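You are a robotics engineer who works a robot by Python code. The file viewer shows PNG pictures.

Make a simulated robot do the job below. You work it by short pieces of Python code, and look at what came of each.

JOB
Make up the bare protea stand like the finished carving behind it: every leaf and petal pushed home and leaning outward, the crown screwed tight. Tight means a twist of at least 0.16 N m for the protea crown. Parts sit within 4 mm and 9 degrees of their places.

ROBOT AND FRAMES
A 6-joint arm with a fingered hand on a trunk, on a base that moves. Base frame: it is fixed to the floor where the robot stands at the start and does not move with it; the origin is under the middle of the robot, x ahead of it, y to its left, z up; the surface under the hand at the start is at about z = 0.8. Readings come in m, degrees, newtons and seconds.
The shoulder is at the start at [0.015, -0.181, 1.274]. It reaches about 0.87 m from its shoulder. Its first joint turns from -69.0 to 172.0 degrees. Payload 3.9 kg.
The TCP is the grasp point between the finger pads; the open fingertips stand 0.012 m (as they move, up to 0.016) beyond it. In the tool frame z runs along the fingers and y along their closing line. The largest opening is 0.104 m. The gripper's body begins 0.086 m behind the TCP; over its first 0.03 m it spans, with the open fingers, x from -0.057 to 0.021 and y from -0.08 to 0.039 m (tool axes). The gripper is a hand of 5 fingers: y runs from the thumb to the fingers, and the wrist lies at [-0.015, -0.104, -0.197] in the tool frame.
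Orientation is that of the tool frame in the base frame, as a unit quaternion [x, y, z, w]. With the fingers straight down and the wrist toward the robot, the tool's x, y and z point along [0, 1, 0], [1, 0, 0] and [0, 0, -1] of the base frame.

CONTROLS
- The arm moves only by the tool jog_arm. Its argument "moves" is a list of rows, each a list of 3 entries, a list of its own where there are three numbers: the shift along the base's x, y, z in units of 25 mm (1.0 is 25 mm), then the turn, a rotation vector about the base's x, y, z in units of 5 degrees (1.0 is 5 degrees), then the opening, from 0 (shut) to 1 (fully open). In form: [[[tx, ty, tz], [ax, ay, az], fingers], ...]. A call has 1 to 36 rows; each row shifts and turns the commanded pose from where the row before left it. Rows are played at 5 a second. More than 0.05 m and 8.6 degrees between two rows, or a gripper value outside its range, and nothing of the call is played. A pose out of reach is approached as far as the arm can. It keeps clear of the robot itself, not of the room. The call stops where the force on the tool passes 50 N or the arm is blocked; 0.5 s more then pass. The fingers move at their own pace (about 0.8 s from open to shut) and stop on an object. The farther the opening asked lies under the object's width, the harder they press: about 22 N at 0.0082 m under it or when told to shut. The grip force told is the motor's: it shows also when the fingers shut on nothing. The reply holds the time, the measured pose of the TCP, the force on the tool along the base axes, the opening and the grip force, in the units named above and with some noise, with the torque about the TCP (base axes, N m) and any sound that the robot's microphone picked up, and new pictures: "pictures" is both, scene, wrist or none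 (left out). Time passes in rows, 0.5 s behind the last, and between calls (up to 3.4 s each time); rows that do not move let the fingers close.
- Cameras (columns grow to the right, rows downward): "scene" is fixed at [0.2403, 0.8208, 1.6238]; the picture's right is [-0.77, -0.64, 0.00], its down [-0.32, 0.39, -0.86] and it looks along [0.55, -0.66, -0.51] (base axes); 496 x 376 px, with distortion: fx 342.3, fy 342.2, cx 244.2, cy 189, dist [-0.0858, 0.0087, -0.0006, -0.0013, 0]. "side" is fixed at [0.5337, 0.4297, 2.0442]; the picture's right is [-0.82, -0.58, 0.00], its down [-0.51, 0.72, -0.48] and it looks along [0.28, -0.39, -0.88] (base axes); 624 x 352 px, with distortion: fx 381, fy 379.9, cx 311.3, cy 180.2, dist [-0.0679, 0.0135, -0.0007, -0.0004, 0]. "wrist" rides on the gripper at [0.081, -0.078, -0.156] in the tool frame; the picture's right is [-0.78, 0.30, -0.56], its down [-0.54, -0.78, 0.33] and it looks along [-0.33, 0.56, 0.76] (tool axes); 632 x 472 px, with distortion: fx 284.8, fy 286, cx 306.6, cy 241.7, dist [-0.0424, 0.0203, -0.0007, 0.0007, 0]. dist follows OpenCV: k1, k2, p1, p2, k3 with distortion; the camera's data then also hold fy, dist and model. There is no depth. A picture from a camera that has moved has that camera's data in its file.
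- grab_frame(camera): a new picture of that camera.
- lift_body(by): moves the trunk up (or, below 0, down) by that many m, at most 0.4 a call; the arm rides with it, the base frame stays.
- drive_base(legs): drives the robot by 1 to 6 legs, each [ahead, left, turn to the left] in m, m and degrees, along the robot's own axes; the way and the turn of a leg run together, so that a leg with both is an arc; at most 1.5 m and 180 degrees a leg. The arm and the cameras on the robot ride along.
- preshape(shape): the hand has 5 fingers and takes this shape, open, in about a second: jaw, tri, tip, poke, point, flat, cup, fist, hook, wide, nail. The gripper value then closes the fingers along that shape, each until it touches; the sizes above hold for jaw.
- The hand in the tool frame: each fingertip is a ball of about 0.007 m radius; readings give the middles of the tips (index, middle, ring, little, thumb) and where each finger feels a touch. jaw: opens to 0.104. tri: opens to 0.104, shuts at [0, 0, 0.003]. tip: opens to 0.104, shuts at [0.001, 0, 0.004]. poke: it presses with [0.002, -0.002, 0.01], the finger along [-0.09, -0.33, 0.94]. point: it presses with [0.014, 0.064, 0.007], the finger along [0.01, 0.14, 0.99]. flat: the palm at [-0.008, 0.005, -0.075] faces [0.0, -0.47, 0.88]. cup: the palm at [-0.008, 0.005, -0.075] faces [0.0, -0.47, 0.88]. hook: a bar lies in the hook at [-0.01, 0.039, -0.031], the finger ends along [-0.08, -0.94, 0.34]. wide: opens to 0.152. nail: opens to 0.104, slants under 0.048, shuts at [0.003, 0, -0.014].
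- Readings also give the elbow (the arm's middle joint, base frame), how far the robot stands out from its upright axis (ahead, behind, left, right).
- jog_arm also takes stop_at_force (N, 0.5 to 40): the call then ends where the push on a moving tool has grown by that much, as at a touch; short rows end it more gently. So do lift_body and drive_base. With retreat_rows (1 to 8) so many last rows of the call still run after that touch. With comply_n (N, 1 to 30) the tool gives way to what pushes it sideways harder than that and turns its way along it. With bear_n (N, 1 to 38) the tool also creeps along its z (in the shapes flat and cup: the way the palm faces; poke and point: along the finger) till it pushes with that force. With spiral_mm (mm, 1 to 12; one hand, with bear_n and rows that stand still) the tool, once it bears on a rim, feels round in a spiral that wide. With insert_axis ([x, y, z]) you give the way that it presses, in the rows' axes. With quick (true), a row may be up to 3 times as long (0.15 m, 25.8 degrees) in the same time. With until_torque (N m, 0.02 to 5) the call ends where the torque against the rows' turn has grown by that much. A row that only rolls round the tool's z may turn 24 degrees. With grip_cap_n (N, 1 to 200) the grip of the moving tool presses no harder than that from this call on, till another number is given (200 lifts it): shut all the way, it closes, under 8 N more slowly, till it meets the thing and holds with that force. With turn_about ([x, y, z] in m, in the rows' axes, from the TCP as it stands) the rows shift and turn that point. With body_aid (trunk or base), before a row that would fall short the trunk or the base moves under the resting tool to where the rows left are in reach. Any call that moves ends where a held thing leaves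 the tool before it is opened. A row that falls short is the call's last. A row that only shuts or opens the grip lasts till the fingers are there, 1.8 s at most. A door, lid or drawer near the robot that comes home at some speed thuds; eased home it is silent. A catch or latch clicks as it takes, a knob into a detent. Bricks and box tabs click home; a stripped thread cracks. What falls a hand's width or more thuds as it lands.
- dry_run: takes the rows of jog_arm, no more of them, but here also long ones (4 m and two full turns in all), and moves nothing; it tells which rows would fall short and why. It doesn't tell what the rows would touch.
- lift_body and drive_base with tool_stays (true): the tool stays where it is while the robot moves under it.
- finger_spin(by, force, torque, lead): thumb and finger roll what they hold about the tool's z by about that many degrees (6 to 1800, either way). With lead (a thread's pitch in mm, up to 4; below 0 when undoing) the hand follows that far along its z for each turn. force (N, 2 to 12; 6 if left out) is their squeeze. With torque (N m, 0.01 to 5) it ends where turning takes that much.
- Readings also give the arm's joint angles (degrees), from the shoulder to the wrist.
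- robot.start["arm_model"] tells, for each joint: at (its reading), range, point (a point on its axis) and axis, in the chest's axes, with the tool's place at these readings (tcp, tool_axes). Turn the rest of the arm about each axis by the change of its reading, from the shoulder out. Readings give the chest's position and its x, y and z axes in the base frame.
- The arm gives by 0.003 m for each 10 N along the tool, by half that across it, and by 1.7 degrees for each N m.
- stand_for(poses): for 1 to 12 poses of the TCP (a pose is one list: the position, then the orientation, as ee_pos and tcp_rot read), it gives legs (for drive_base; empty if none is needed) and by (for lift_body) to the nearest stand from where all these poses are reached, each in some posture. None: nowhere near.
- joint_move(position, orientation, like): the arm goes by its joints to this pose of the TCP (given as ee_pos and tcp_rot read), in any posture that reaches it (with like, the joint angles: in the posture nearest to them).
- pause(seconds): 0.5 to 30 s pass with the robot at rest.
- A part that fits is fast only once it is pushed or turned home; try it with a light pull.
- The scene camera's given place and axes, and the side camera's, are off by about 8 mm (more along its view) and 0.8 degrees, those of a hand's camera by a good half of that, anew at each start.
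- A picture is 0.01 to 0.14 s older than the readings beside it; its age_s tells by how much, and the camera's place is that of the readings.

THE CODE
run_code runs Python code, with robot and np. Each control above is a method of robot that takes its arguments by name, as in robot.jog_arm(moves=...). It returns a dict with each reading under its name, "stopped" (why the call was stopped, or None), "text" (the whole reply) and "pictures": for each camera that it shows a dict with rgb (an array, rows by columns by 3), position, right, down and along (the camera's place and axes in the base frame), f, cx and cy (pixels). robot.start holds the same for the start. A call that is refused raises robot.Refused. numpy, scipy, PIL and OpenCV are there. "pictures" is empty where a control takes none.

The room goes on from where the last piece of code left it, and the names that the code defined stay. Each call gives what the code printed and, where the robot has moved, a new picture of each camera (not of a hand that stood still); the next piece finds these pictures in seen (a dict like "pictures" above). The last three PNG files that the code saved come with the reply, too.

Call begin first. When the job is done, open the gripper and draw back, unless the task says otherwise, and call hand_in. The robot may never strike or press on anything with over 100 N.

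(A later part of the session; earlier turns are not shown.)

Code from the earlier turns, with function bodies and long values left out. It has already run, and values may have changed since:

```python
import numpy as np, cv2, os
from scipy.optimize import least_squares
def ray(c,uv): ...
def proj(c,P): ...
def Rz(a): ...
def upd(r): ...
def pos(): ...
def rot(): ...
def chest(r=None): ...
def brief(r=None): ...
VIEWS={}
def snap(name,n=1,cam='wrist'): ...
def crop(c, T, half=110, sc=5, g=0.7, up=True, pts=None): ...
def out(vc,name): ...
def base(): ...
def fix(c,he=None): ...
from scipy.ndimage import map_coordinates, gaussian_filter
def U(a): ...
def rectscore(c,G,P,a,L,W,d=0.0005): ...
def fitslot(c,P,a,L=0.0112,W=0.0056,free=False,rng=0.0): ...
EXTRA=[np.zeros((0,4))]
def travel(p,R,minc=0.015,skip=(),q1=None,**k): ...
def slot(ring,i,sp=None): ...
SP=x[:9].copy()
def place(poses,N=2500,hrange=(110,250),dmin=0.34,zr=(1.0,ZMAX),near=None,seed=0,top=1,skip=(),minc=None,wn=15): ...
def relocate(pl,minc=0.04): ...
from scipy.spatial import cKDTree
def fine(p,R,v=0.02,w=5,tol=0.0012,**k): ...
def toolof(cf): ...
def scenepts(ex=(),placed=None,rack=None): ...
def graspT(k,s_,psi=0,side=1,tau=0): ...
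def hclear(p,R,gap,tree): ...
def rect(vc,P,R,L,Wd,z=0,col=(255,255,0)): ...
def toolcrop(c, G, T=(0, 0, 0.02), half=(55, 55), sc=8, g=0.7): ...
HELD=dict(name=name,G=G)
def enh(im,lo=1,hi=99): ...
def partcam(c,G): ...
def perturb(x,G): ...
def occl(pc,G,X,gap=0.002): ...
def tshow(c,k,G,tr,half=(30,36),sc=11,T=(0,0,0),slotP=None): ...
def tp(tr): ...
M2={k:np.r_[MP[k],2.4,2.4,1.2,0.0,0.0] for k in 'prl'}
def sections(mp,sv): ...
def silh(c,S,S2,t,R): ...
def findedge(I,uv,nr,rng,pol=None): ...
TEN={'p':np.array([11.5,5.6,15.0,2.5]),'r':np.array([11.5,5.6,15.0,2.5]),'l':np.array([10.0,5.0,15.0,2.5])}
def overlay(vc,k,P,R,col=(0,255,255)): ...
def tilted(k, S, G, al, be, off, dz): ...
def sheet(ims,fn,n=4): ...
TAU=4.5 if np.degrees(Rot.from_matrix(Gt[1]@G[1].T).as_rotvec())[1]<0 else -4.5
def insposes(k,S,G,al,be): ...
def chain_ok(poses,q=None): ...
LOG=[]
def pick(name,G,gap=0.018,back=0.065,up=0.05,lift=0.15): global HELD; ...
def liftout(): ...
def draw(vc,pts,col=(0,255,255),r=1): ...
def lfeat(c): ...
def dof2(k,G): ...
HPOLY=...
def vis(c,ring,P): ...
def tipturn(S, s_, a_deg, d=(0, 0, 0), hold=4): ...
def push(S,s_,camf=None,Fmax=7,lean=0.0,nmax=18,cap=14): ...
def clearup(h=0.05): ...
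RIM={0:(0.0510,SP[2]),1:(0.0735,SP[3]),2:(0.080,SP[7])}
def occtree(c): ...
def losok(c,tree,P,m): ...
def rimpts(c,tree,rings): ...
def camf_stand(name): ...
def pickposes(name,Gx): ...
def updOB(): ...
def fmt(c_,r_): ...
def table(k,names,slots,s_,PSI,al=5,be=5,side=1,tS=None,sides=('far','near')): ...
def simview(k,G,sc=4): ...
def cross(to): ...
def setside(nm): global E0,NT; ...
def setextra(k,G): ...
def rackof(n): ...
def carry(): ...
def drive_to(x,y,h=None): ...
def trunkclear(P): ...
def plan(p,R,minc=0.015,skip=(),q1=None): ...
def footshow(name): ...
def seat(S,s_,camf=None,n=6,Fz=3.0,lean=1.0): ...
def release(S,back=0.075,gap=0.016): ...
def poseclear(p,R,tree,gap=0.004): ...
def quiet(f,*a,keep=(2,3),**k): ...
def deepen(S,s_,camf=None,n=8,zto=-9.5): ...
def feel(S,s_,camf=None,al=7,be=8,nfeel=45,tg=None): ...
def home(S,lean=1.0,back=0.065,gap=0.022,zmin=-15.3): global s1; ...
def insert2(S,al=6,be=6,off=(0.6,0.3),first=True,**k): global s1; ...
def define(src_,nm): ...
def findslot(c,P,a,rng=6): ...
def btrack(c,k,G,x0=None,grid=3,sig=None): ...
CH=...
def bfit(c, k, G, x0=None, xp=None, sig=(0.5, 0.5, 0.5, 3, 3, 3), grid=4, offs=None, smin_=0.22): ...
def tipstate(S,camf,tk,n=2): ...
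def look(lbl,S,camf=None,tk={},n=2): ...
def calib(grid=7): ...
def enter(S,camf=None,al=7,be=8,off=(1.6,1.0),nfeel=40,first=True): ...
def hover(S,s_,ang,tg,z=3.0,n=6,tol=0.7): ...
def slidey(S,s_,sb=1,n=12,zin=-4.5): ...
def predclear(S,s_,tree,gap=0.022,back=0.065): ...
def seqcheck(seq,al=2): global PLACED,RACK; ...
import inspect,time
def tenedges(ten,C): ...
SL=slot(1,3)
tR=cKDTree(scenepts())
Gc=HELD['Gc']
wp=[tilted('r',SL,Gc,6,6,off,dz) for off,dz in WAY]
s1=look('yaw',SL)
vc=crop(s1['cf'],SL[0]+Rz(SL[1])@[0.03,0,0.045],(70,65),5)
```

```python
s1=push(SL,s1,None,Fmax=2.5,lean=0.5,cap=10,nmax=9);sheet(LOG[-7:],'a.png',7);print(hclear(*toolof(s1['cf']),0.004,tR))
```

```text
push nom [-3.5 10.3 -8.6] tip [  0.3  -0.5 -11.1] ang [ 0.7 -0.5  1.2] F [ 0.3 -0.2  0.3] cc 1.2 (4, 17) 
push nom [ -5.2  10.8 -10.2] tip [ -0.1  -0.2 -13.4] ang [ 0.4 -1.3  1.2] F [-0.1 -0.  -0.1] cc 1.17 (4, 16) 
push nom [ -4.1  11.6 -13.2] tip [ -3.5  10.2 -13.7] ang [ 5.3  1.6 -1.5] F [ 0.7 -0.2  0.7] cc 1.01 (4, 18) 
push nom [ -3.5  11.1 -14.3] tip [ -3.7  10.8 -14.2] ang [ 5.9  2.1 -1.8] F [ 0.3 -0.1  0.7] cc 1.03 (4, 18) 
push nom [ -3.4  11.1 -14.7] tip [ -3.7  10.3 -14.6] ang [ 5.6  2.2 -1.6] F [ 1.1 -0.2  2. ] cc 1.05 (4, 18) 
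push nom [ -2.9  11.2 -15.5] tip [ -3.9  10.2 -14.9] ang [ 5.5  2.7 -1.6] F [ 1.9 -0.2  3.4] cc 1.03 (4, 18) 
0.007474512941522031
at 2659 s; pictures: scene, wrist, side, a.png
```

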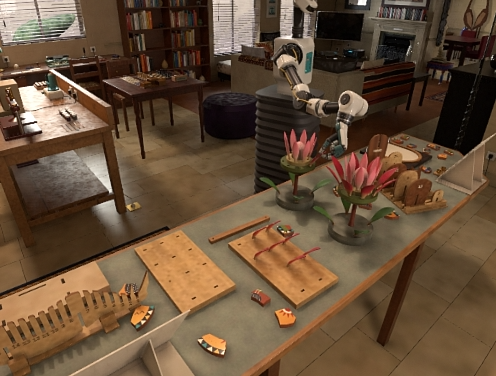

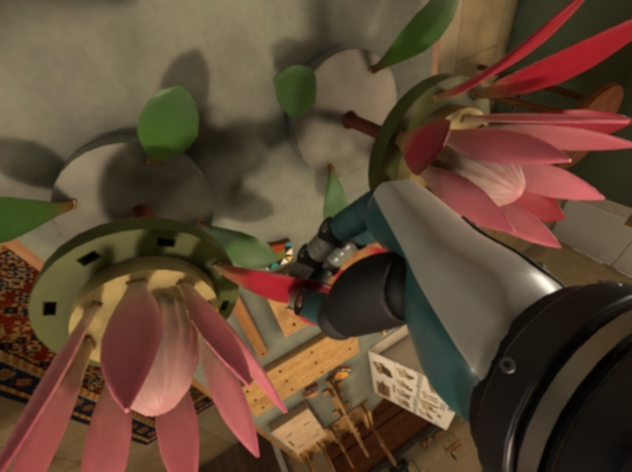

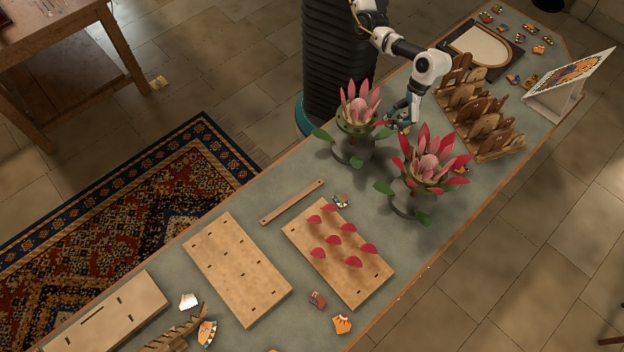

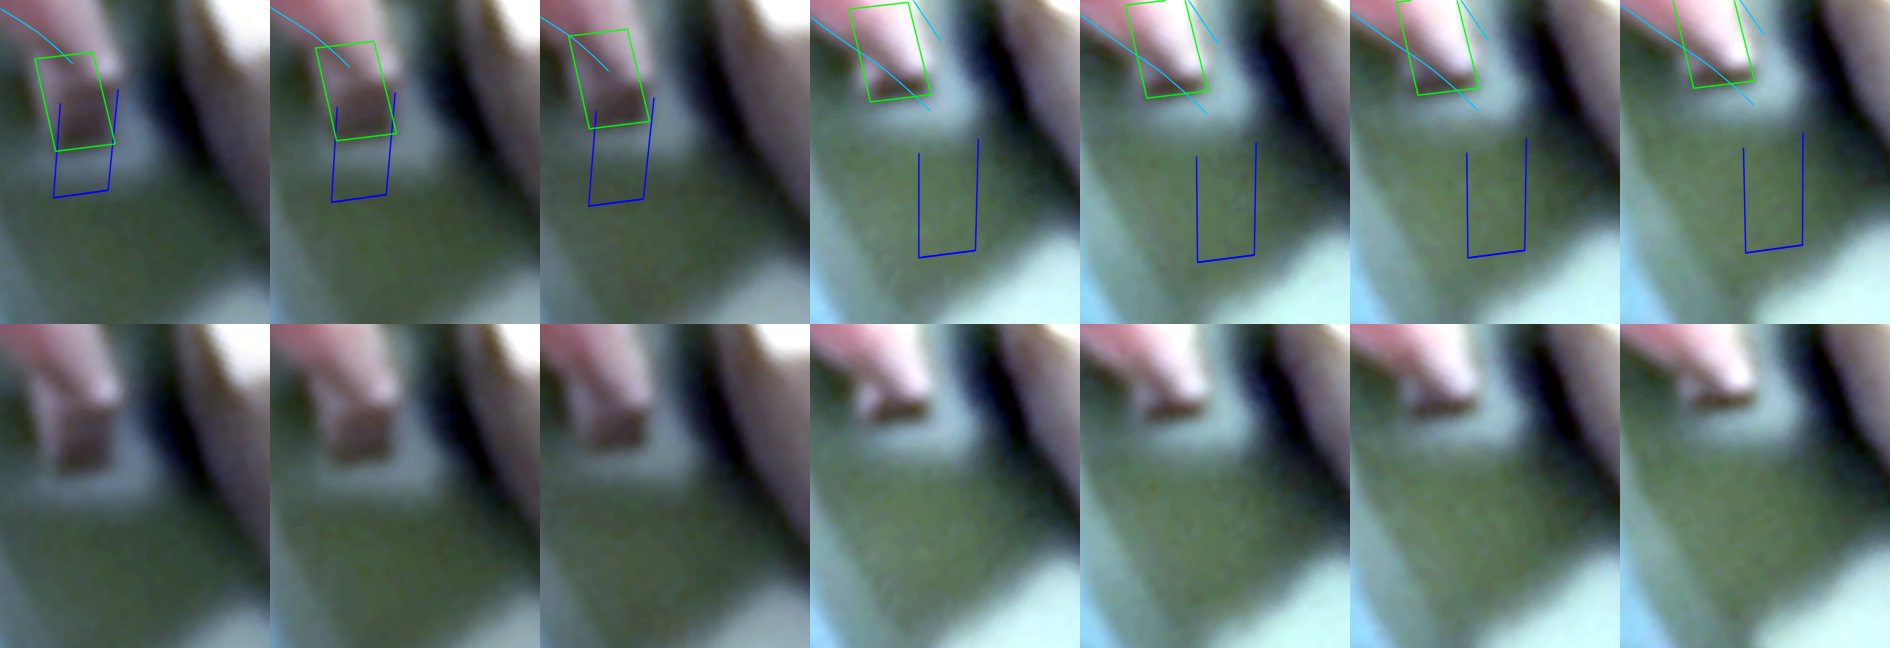

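```python
HELD['tpl']['d']=np.array([4.3,-11.3])
s1=seat(SL,s1,n=4,lean=0.6);sheet(LOG[-4:],'a.png',4)
p_,R_=pos(),rot();print([round(hclear(p_-d*R_[:,2],R_,0.018,tR)*1000) for d in (0,0.01,0.02,0.035,0.05,0.065)],chain_ok([(p_-0.06*R_[:,2],R_)]))
```

```text
seat nom [ -2.8  11.4 -15.4] tip [ -3.3   9.4 -15.3] ang [ 5.   2.3 -1.3] F [ 1.5 -0.1  3.6] cc 1.01 (4, 18) 
seat nom [ -2.9  11.1 -15.5] tip [ -3.9  10.1 -15. ] ang [ 5.5  2.7 -1.6] F [ 1.4 -0.5  3.1] cc 1.05 (4, 19) 
seat nom [ -3.2  10.4 -15.3] tip [ -4.2   9.7 -14.8] ang [ 5.6  2.6 -1.7] F [1.4 0.1 3.2] cc 1.04 (4, 19) 
seat nom [ -3.1  10.3 -15. ] tip [ -4.1  10.8 -14.3] ang [ 6.2  2.6 -2. ] F [2.3 0.2 4.1] cc 1.04 (4, 19) 
[7, 14, 20, 18, 16, 14] 16.531755501344648
at 2663 s; pictures: scene, wrist, side, a.png
```

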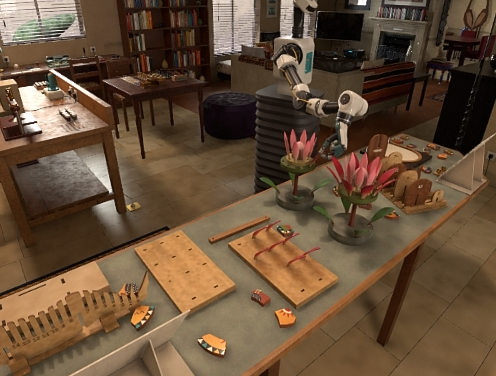

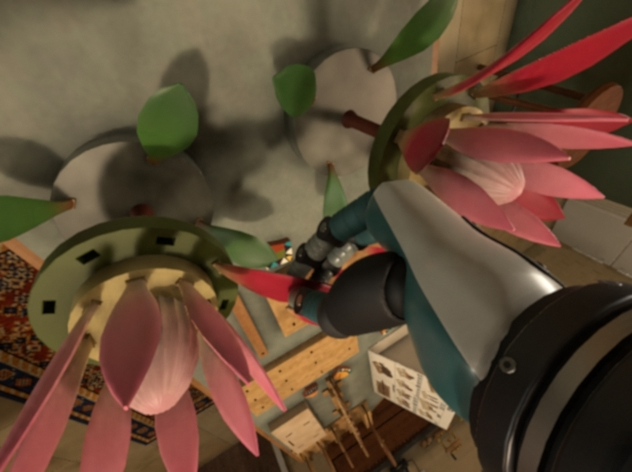

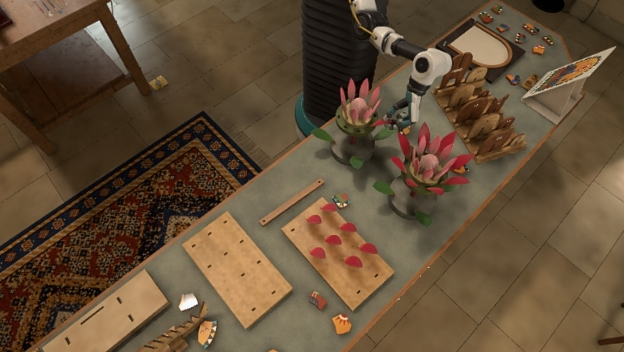

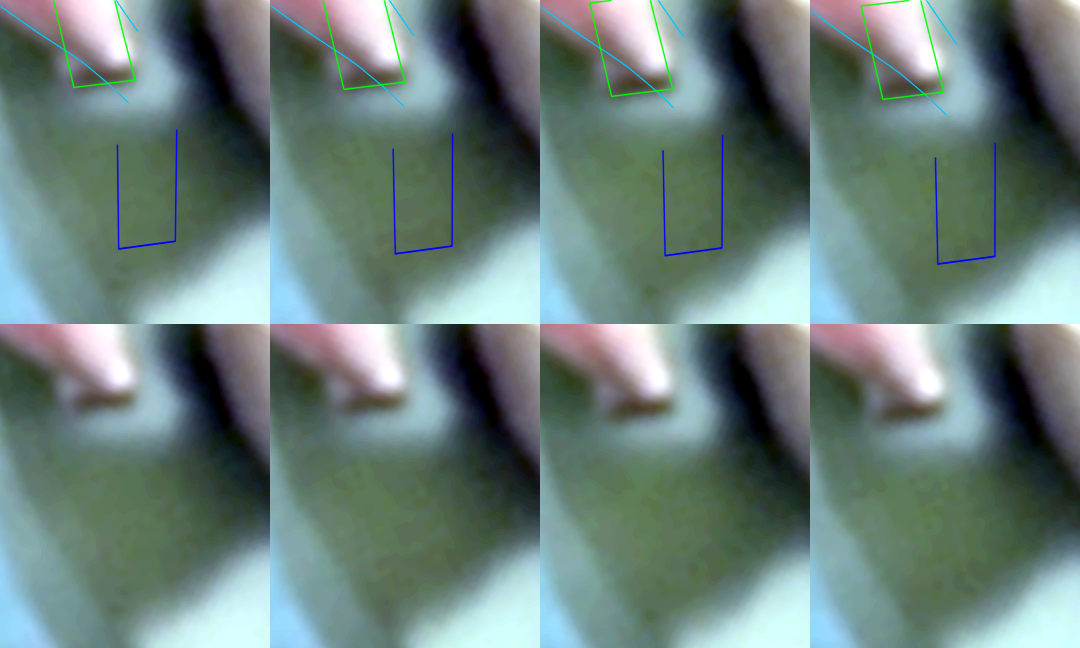

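```python
out(release(SL,back=0.06,gap=0.018),'b.png');print(clearup(0.07));brief()
```

```text
(np.float64(-0.0008234211744271441), 'model')
t 2669.7 p [ 0.7364 -0.3555  1.1804] F [0.7, 0.1, 0.0] T [0.01, -0.01, 0.01] gap 0.0174 gf 0.0 q [66.7, 30.5, 0.0, 44.9, -14.1, -105.7, -44.3]
at 2670 s; pictures: scene, wrist, side, b.png
```

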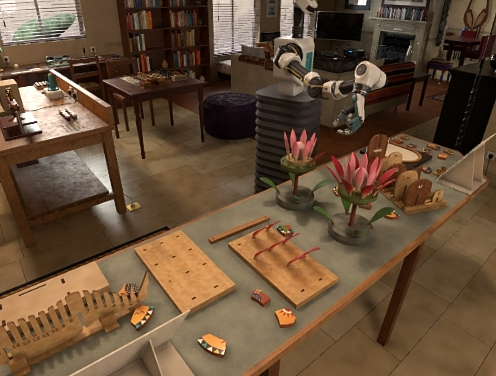

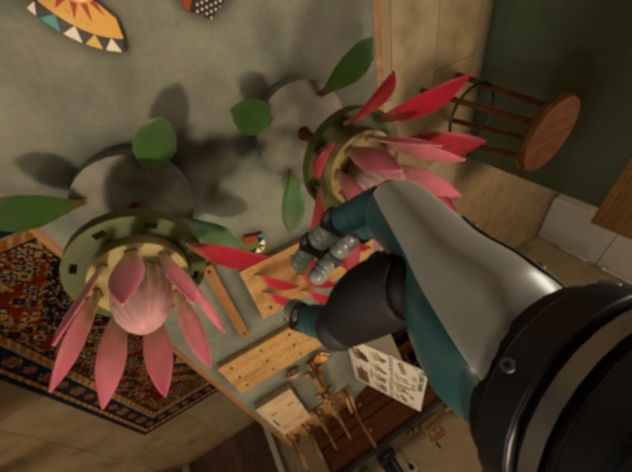

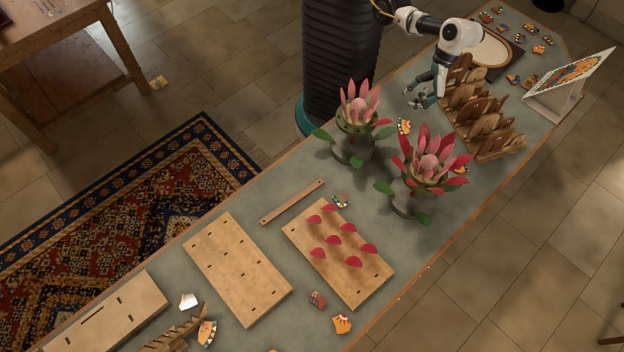

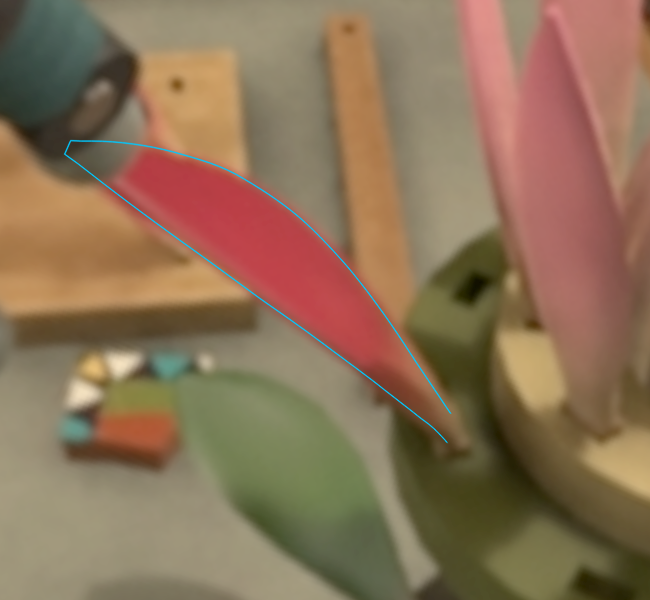

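```python
seqcheck([('r1','far',2,0.64,(0,5,10,15)),('r0','far',1,0.64,(0,5,10,15))])
ims=[simview('r',graspT('r',s_,ps_,1,TAU)) for s_,ps_ in [(0.64,5),(0.64,10),(0.64,15),(0.58,10)]]
out(np.hstack(ims),'a.png')
```

```text
r1 far slot 2 s 0.64 psi 0 self 9 pick 27 3 ins [(7, 21, 4), (-7, 21, 4)]
r1 far slot 2 s 0.64 psi 5 self 9 pick 27 5 ins [(7, 21, 6), (-7, 21, 5)]
r1 far slot 2 s 0.64 psi 10 self 9 pick 27 3 ins [(7, 21, 8), (-7, 21, 6)]
r1 far slot 2 s 0.64 psi 15 self 9 pick 27 6 ins [(7, 21, 12), (-7, 21, 8)]
r0 far slot 1 s 0.64 psi 0 self 9 pick 27 3 ins [(7, 21, 5), (-7, 21, 0)]
r0 far slot 1 s 0.64 psi 5 self 9 pick 27 5 ins [(7, 21, 7), (-7, 21, 2)]
r0 far slot 1 s 0.64 psi 10 self 9 pick 27 0 ins [(7, 21, 11), (-7, 21, 5)]
r0 far slot 1 s 0.64 psi 15 self 9 pick 27 5 ins [(7, 21, 14), (-7, 21, 8)]
at 2670 s; pictures: a.png
```

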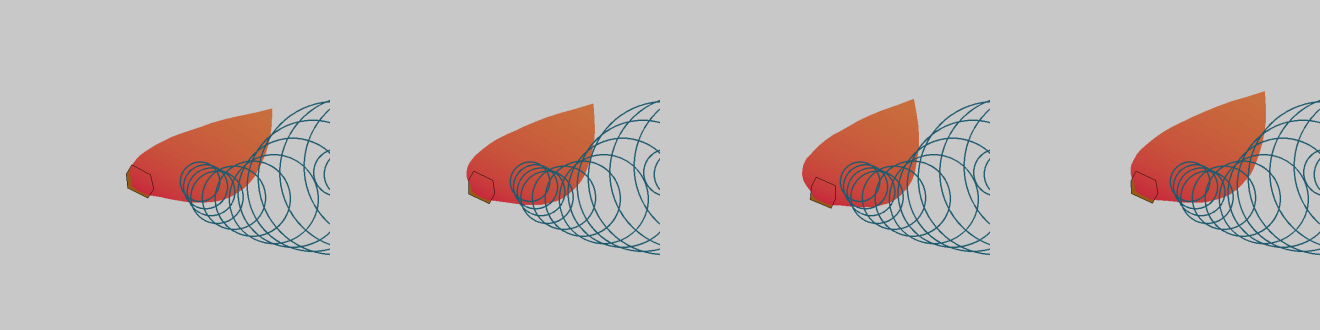

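```python
setside('far');updOB()
Gx=graspT('r',0.63,14,1,TAU)
ims=pick('r1',Gx,gap=0.018,up=0.03,lift=0.08);out(np.hstack(ims),'a.png')
```

```text
base [   1.4549   -0.105  -152.1   ] 1.35 S 6.8
pre 0.2 x [ 0.4  0.5 -0.1 -0.  -0.1  0.2] tip [ 0.57  0.12 -0.26] ten [11.5  5.7 16.3  2.5] 51 0 0.12
at x [-2.7 -0.1  0.   0.  -0.   0.2] tip [-2.64 -0.19 -0.01] ten [11.5  5.7 16.3  2.5] 30 0 0.09
grip 7.7 [0.79 0.03 1.51] [[0.0072, 0.0023, 0.0031], [-0.0085, 0.0031, 0.0027], None, None, [-0.0007, -0.0037, 0.0028]]
out [[0.0076, 0.004, 0.0035], [-0.0081, 0.0034, 0.0026], None, None, [-0.0002, -0.0023, 0.002]]
lifted x [ 0.9  0.  -0.2  0.3  0.3  0.4] tip [0.5  0.1  0.08] ten [11.5  5.7 16.3  2.5] 30 0 0.15
at 2700 s; pictures: scene, wrist, side, a.png
```

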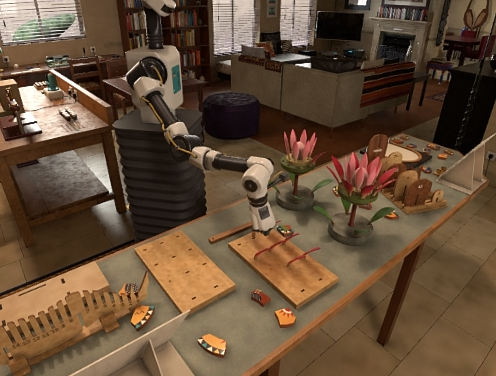

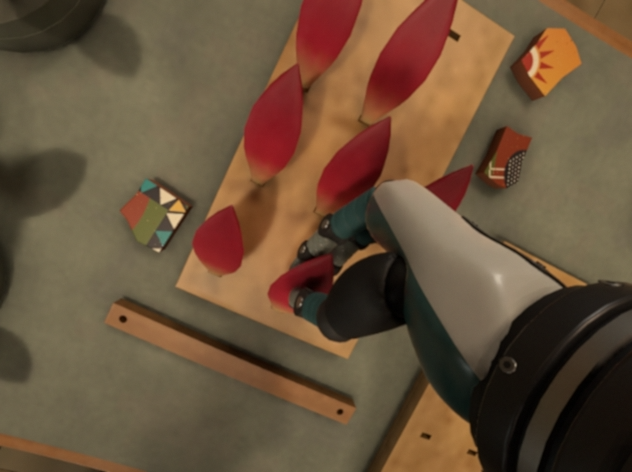

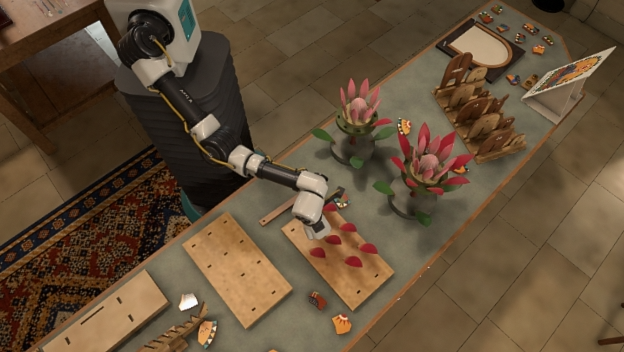

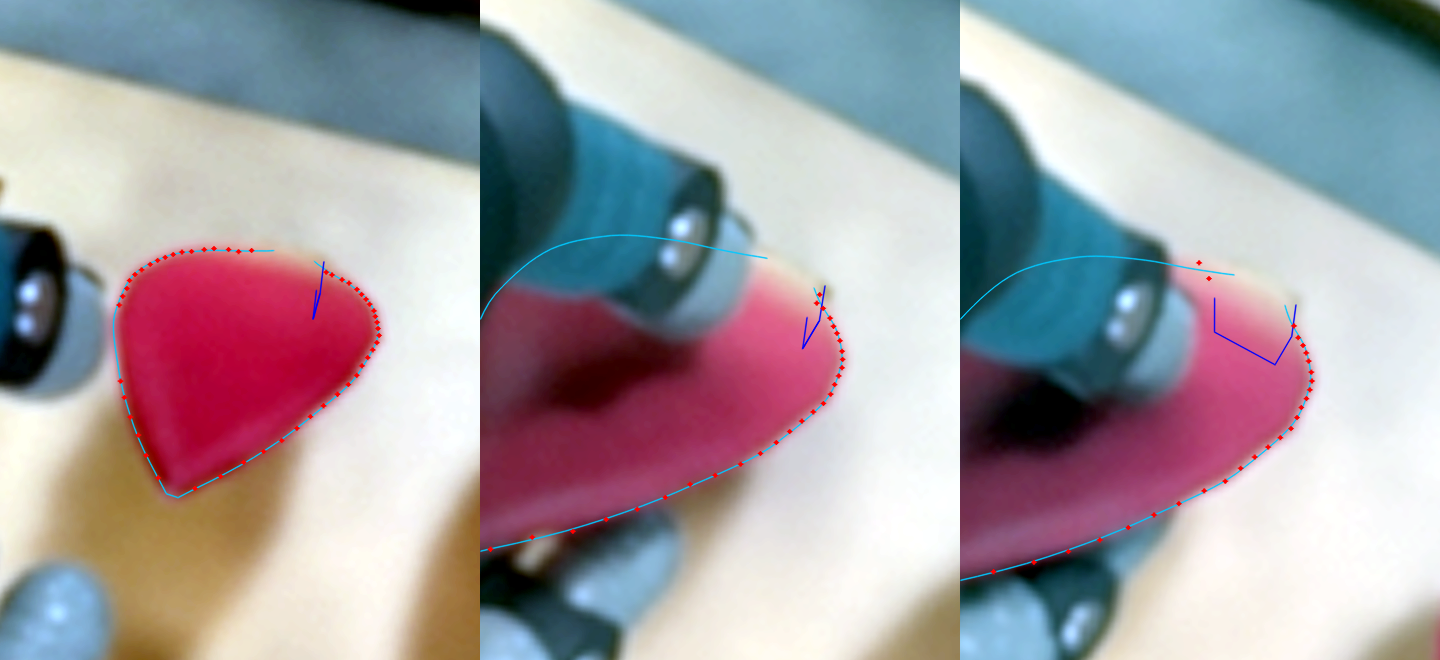

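```python
liftout();updOB();k,G=HELD['k'],HELD['G']
upd(robot.pause(seconds=1));c=snap('up',5)
P0_,a0_=HELD['rk'];cf=fix(c)
ims=[]
for nm,P_ in (('r1',P0_),('r2',P0_+0.0658*U(165.8-90))):
    Q,sc_=findslot(cf,P_,a0_,rng=5);print(nm,np.round((Q-P_)*1000,1),round(sc_,1))
    vc=crop(cf,Q,(25,25),8);vc['rgb']=enh(vc['rgb']);rect(vc,Q,Rz(a0_),0.012,0.006,col=(0,255,0));ims.append(vc['rgb'])
out(np.hstack(ims),'a.png')
ims=[]
for nm in ('pkg','pk2','up'):
    tr=bfit(VIEWS[nm],k,G,grid=5,smin_=0.1);print(nm,end=' ');tp(tr);ims.append(tshow(VIEWS[nm],k,G,tr,half=(40,45),sc=7,T=G[0]*0.7))
out(np.hstack(ims),'b.png')
```

```text
up [[0.0079, 0.0035, 0.0031], [-0.0085, 0.0028, 0.0024], None, None, [0.0, -0.0027, 0.0025]]
r1 [ 0.4 -1.4  0. ] 9.2
r2 [-9.7  5.2  0. ] 1.4
pkg x [0.3 0.1 0.  0.3 0.1 0.6] tip [0.16 0.03 0.1 ] ten [11.5  5.7 16.3  2.5] 50 0 0.11
pk2 x [ 0.7 -0.  -0.  -0.7  0.6 -0.6] tip [-0.08 -0.5   0.39] ten [11.5  5.7 16.3  2.5] 48 0 0.18
up x [ 0.9  0.1 -0.1 -0.5  0.7 -0.4] tip [-0.05 -0.38  0.42] ten [11.5  5.7 16.3  2.5] 46 0 0.14
at 2702 s; pictures: scene, wrist, side, a.png, b.png
```

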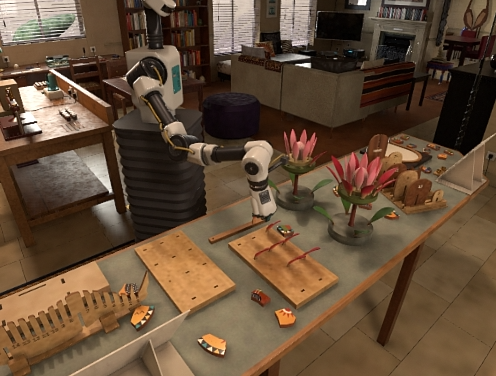

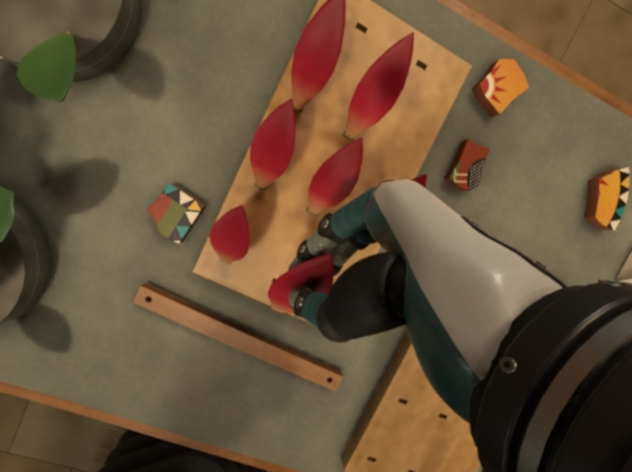

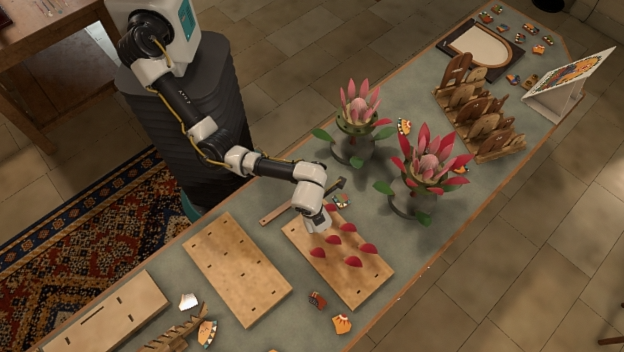

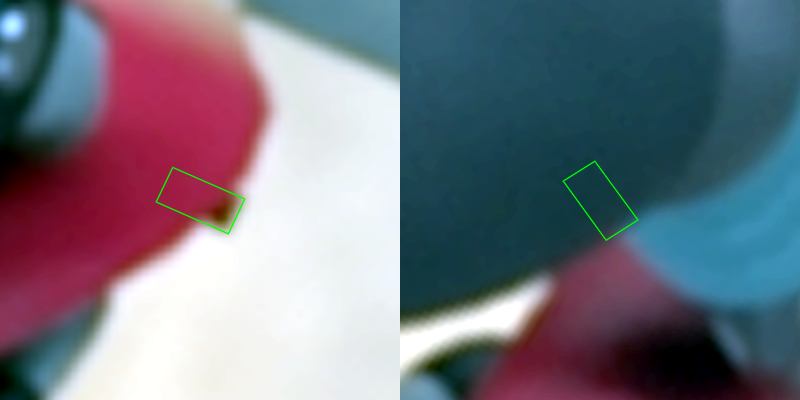

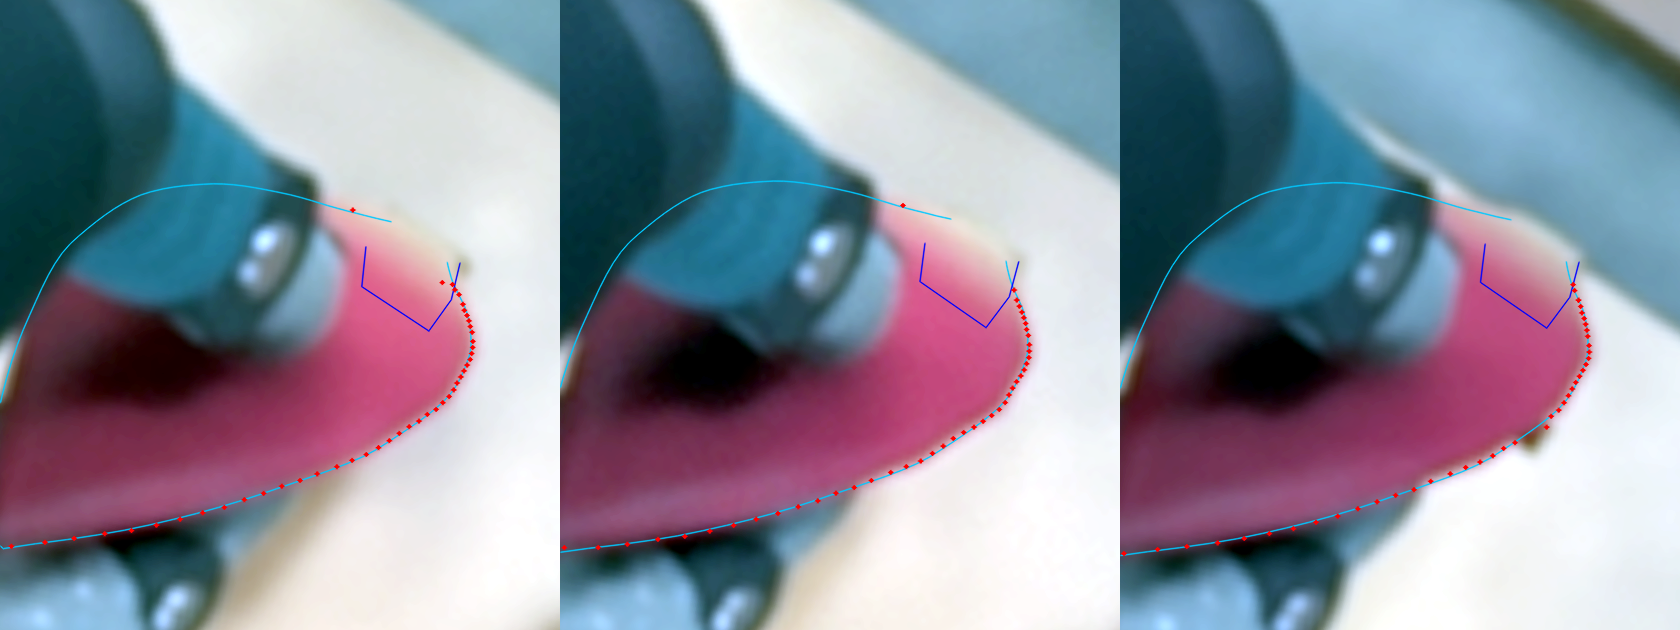

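```python
def bringr(S,al,be,way=(((28,0),110),((25,0),70),((20,0),45),((10,0),28),((3,0),16)),minS=3):
    global tR
    updOB();tR=cKDTree(scenepts());G_=HELD.get('Gc',HELD['G']);wp=[tilted('r',S,G_,al,be,o,dz) for o,dz in way]
    cl=[poseclear(*w,tR)[:2] for w in wp];print('way',cl);assert min(min(c_) for c_ in cl)>=8
    ps=insposes('r',S,G_,al,be)[1:];pf=ps[-1];sk=('model',)
    pl=place(wp+ps+[(pf[0]-0.06*pf[1][:,2],pf[1])],N=8000,hrange=(90,280),wn=6,skip=sk);print('S',round(pl['S'],1),pl['cl']);assert pl['S']>minS
    relocate(pl);print(base(),chest()[0][2])
    travel(*wp[0],minc=0.008);m=chain_ok(wp[1:]+ps);print('margin',m);assert m>1.5
    for w in wp[1:3]: fine(*w,stop_at_force=3)
    return wp
HELD['blind']=np.zeros(3);HELD['Gc']=HELD['G'];HELD['xb']=tr['x']
SL=slot(1,2);wp=bringr(SL,2,7)
out(calib(),'a.png');LOG.clear();s1=look('45',SL);sheet(LOG,'b.png',1)
```

```text
way [(85, 32), (58, 25), (45, 24), (33, 18), (26, 15)]
S 7.0 (np.float64(0.11498280512178599), 'op2')
[   1.5206   -0.1205 -151.8   ] 1.3495
margin 9.992600502429099
cal x [ 1.   0.6 -0.1  0.3 -0.9 -0.5] tip [ 2.34  1.35 -0.78] ten [11.5  5.7 16.3  2.5] 46 0 0.12
45 nom [19.4 -0.1 44.1] tip [21.6  1.3 43.6] ang [ 7.3 -2.9 -0.7] F [ 0.1 -0.1 -0. ] cc 1.31 (0, 18)
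at 2716 s; pictures: scene, wrist, side, a.png, b.png
```

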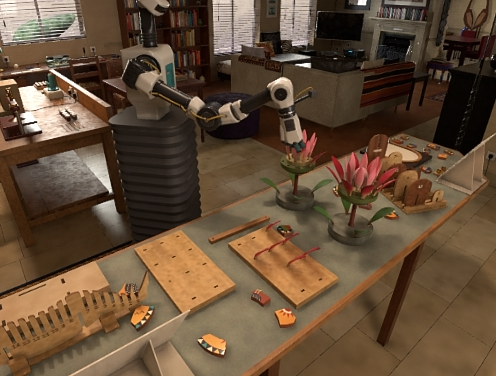

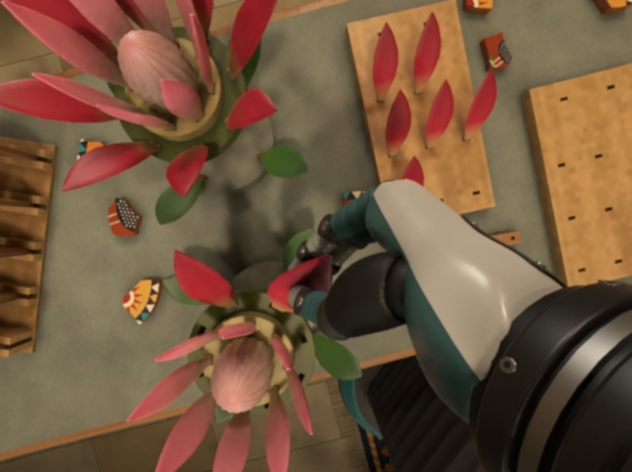

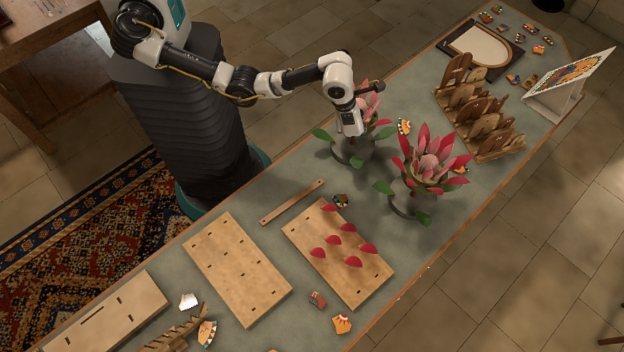

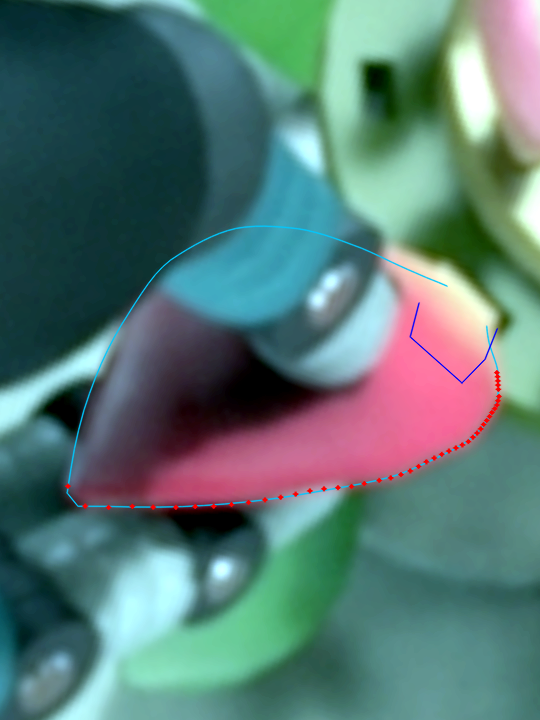

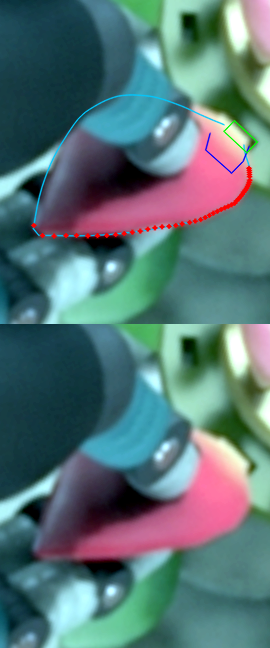

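```python
def boxdraw(vc,t,R,k='r',col=(0,0,255),top=2.5):
    L_,Wd,H,_=TEN[k]/1000
    for z in (top/1000,-H): 
        X=np.array([[a*Wd/2,b*L_/2,z] for a,b in ((1,1),(1,-1),(-1,-1),(-1,1))])@R.T+t
        cv2.polylines(vc['rgb'],[(proj(vc,X)*16).astype(np.int32)],True,col if z>0 else (255,255,0),1,cv2.LINE_AA,4)
def zoomb(c,tr,sp=None,half=(20,20),sc=14):
    G_=HELD['Gc'];vc=toolcrop(c,G_,T=(0.002,0,0.003),half=half,sc=sc);vc['rgb']=enh(vc['rgb']);a=vc['rgb'].copy();overlay(vc,'r',tr['t'],tr['R'],col=(0,200,255));boxdraw(vc,tr['t'],tr['R'])
    draw(vc,[sum(ray(tr['pc'],u)[0:1])+ray(tr['pc'],u)[1]*0.25 for u in tr['tg']],(255,0,0),2)
    if sp is not None: rect(vc,sp[0],sp[1],0.012,0.006,col=(0,255,0))
    return np.hstack([a,vc['rgb']])
out(zoomb(s1['c'],s1['tr'],s1['sp']),'a.png')
cf=s1['cf'];vc=crop(cf,[SP[0],SP[1],1.0],(85,85),5)
for i in range(8): rect(vc,slot(1,i)[0],Rz(slot(1,i)[1]),0.012,0.006,col=(0,255,0))
for r_ in (0,1): draw(vc,[np.array([SP[0],SP[1],RIM[r_][1]])+RIM[r_][0]*U(a_) for a_ in range(0,360,10)],(255,255,0),1)
out(vc['rgb'],'b.png');print(s1['cam']);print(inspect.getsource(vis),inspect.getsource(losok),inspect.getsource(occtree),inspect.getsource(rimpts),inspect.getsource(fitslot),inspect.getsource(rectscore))
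tree=occtree(fix(s1['c']));print([(i,vis(fix(s1['c']),1,slot(1,i)[0]),losok(fix(s1['c']),tree,slot(1,i)[0],0.0058)) for i in range(8)])
```

```text
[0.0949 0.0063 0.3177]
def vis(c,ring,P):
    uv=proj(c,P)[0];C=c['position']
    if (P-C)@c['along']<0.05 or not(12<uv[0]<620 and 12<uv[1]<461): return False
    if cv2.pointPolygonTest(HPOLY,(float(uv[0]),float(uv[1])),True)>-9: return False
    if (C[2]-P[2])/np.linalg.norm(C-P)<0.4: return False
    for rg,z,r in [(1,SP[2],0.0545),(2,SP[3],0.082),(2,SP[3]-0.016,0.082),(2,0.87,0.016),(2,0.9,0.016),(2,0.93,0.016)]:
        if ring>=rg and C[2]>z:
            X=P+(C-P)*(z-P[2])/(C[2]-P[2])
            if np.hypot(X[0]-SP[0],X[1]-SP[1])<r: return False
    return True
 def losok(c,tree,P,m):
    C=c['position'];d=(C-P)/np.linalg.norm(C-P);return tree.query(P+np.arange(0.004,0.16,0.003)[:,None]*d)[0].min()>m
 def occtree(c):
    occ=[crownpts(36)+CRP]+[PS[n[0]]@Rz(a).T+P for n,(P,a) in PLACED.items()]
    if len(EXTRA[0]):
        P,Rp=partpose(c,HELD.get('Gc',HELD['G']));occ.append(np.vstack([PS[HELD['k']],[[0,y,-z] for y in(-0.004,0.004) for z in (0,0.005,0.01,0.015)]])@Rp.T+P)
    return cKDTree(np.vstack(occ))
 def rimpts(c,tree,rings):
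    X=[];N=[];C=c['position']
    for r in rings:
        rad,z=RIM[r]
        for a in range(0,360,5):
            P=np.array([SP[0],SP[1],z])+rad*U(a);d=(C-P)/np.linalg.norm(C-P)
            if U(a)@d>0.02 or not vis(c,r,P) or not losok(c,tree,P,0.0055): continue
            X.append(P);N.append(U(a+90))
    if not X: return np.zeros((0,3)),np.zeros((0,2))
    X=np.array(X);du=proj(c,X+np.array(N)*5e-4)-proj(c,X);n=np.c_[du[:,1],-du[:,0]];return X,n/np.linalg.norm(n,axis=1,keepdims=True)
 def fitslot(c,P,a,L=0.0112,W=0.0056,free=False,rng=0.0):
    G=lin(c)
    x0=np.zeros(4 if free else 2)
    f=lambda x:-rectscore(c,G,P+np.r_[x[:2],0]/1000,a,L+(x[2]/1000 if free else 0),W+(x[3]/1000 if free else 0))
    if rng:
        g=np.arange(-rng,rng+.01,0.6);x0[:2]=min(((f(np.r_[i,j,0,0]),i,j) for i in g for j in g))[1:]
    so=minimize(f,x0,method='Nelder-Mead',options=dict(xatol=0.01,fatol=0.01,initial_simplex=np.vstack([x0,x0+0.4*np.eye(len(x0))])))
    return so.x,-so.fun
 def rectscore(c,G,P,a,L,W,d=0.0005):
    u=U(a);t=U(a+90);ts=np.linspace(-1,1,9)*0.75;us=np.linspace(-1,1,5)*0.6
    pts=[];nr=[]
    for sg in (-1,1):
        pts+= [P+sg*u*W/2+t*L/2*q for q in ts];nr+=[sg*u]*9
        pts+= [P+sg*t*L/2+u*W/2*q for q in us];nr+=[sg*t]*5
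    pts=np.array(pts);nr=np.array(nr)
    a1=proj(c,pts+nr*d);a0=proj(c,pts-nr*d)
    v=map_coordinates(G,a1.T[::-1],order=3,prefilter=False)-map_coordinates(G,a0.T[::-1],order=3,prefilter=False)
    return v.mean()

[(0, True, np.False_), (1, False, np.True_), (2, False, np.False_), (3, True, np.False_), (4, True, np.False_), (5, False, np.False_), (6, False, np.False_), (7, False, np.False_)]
at 2716 s; pictures: a.png, b.png
```

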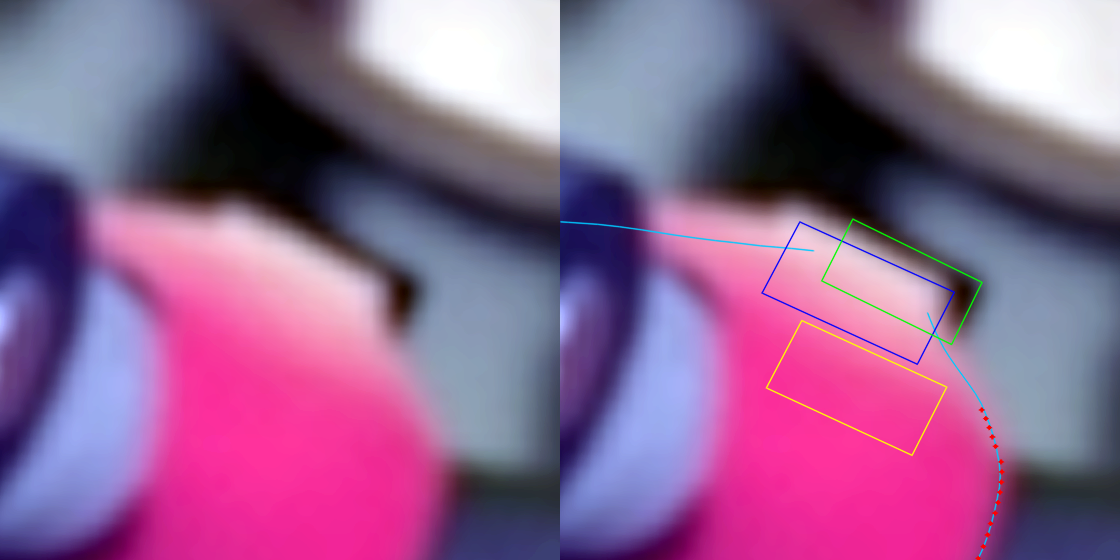

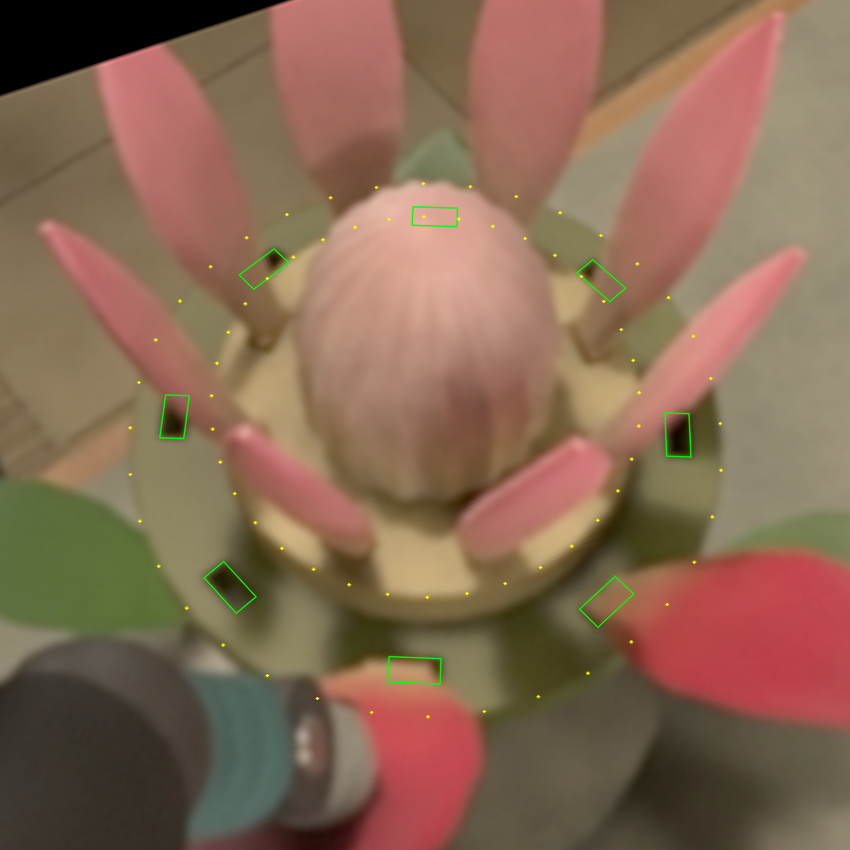

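```python
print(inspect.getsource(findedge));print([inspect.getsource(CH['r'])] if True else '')
bfit_old=bfit
def bfit(c,k,G,x0=None,xp=None,sig=(0.7,0.7,0.5,3,3,3),grid=4,wt=1.6,**kw):
    pc=partcam(c,G);I=c['rgb'].astype(float);Ch=gaussian_filter(np.log((I[...,0]+6)/(I[...,1]+6)),0.5);Rl=gaussian_filter(np.log(I[...,0]+6),0.5)
    x=np.zeros(6) if x0 is None else np.array(x0,float);xp=np.zeros(6) if xp is None else xp;sig=np.array(sig,float)
    sv=np.linspace(0.05,0.985,48);S_=sections(M2[k],sv);S2_=sections(M2[k],sv+0.004);nb=len(S_);ss=np.r_[sv,sv,np.zeros(7)]
    smp=lambda A,u:map_coordinates(A,u.reshape(-1,2).T[::-1],order=1,mode='nearest').reshape(u.shape[:-1])
    L_,Wd,H,_=TEN[k]/1000;XT=np.array([[-Wd/2,y*L_/2,0.003] for y in np.linspace(-0.7,0.7,7)]);thr=np.interp(ss,[0,0.1,0.25],[0.12,0.2,0.6]);w0=np.r_[np.where(ss[:nb]<0.15,0.5,1.0),np.full(7,wt)]
    def geo(x):
        t,R=perturb(x,G);X,uv,nr,wd,j=silh(pc,S_,S2_,t,R);Xt=XT@R.T+t;u=proj(pc,Xt);d=u[-1]-u[0];n=np.array([d[1],-d[0]])/np.linalg.norm(d);n*=np.sign(n@(proj(pc,Xt[:1]-0.001*R[:,0])[0]-u[0]))
        return np.vstack([X,Xt]),np.vstack([uv,u]),np.vstack([nr,np.tile(n,(7,1))]),np.vstack([S_[np.arange(nb),j],XT])
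    def con(u,n,d=1.1,s=None): return np.clip(smp(Ch,u-d*n)-smp(Ch,u+d*n)+0.5*(s<0.2)*(smp(Rl,u-d*n)-smp(Rl,u+d*n)),-0.3,0.3)
    if grid:
        X,uv,nr,Xl=geo(x);ok=~occl(pc,G,X,0.004);mk=dof2(k,G);best=(-9,x)
        for a in np.arange(-grid,grid+.1,1.0):
            for b in np.arange(-grid,grid+.1,1.0):
                xx=x+mk([a,b]);t,R=perturb(xx,G);sc_=(w0[ok]*con(proj(pc,Xl[ok]@R.T+t),nr[ok],s=ss[ok])).mean()-0.001*np.hypot(a,b)
                if sc_>best[0]: best=(sc_,xx)
        x=best[1]
    for rng in (2.5,1.5,1.25):
        X,uv,nr,Xb=geo(x);tg,gm=findedge(I,uv,nr,rng);ok=(gm>0.05)&~occl(pc,G,X,0.004)&(smp(Ch,tg-2.0*nr)>thr)&(con(tg,nr,2.0,ss)>0.07);ww=(w0*np.minimum(gm/0.15,1))[ok]
        def rs(z): t,R=perturb(z,G);return ((proj(pc,Xb@R.T+t)-tg)*nr).sum(1)
        so=least_squares(lambda z:np.r_[rs(z)[ok]*ww/0.45,(z-xp)/sig],x,loss='soft_l1');x=so.x
    t,R=perturb(x,G);e=rs(x)
    return dict(x=x,t=t,R=R,ten=TEN[k],n=int(ok.sum()),nt=int(ok[nb:].sum()),rms=float(np.median(np.abs(e[ok]))) if ok.any() else 9,tip=(t+R@[0,0,-H]+[0,0,H])*1000,tg=tg[ok],pc=pc,res=np.where(ok,e,np.nan))
ims=[]
for nm in ('i1','up','pkg'):
    tr=bfit(VIEWS[nm],'r',G,grid=4);print(nm,end=' ');tp(tr);print(np.round(tr['res'][-7:],1));ims.append(zoomb(VIEWS[nm],tr,half=(20,16),sc=12))
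out(np.vstack(ims[:2]),'a.png');out(tshow(VIEWS['i1'],'r',G,bfit(VIEWS['i1'],'r',G),half=(45,45),sc=8,T=G[0]*0.7),'b.png')
def vis(c,ring,P):
    uv=proj(c,P)[0];C=c['position']
    if (P-C)@c['along']<0.05 or not(12<uv[0]<620 and 12<uv[1]<461): return False
    if cv2.pointPolygonTest(HPOLY,(float(uv[0]),float(uv[1])),True)>-9:
        if not (len(EXTRA[0]) and uv[0]<318 and uv[1]>325): return False
    if (C[2]-P[2])/np.linalg.norm(C-P)<0.4: return False
    for rg,z,r in [(1,SP[2],0.0545),(2,SP[3],0.082),(2,SP[3]-0.016,0.082),(2,0.87,0.016),(2,0.9,0.016),(2,0.93,0.016)]:
        if ring>=rg and C[2]>z:
            X=P+(C-P)*(z-P[2])/(C[2]-P[2])
            if np.hypot(X[0]-SP[0],X[1]-SP[1])<r: return False
    return True
cf2=camf_stand('i1');print(HELD['nf'],np.round((proj(cf2,SL[0])-proj(cf,SL[0])),2),proj(cf,slot(1,1)[0]),HPOLY.reshape(-1,2).tolist())
```

```text
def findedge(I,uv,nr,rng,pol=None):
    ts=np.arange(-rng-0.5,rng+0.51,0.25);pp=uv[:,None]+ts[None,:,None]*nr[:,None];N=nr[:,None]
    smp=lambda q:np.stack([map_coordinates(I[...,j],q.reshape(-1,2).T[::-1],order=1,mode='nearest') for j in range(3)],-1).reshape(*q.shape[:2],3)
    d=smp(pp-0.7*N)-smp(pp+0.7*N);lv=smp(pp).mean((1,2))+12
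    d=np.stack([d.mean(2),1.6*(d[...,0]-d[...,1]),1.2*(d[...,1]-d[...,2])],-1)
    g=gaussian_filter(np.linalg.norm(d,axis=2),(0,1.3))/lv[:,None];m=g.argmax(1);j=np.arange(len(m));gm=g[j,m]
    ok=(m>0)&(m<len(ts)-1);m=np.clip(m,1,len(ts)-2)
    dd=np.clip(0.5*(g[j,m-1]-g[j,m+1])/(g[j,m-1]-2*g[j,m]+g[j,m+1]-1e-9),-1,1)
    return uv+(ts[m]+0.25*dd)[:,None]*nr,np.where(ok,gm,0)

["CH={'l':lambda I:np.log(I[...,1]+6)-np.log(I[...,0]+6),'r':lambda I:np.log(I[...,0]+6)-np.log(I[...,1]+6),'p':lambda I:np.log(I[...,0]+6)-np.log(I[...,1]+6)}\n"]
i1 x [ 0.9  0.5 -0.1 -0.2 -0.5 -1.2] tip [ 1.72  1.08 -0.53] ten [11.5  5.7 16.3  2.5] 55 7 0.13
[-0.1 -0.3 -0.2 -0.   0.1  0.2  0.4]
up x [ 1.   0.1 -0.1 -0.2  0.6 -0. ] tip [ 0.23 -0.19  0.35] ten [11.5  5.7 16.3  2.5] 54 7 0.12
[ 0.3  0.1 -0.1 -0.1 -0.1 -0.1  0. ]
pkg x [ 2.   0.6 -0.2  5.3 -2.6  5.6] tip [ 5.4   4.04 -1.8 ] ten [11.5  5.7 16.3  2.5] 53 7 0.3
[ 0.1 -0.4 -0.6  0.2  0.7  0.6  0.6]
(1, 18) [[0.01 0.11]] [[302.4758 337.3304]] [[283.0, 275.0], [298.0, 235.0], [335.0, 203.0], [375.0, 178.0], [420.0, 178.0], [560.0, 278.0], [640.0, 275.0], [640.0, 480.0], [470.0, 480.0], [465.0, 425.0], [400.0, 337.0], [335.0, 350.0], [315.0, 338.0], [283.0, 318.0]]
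at 2716 s; pictures: a.png, b.png
```

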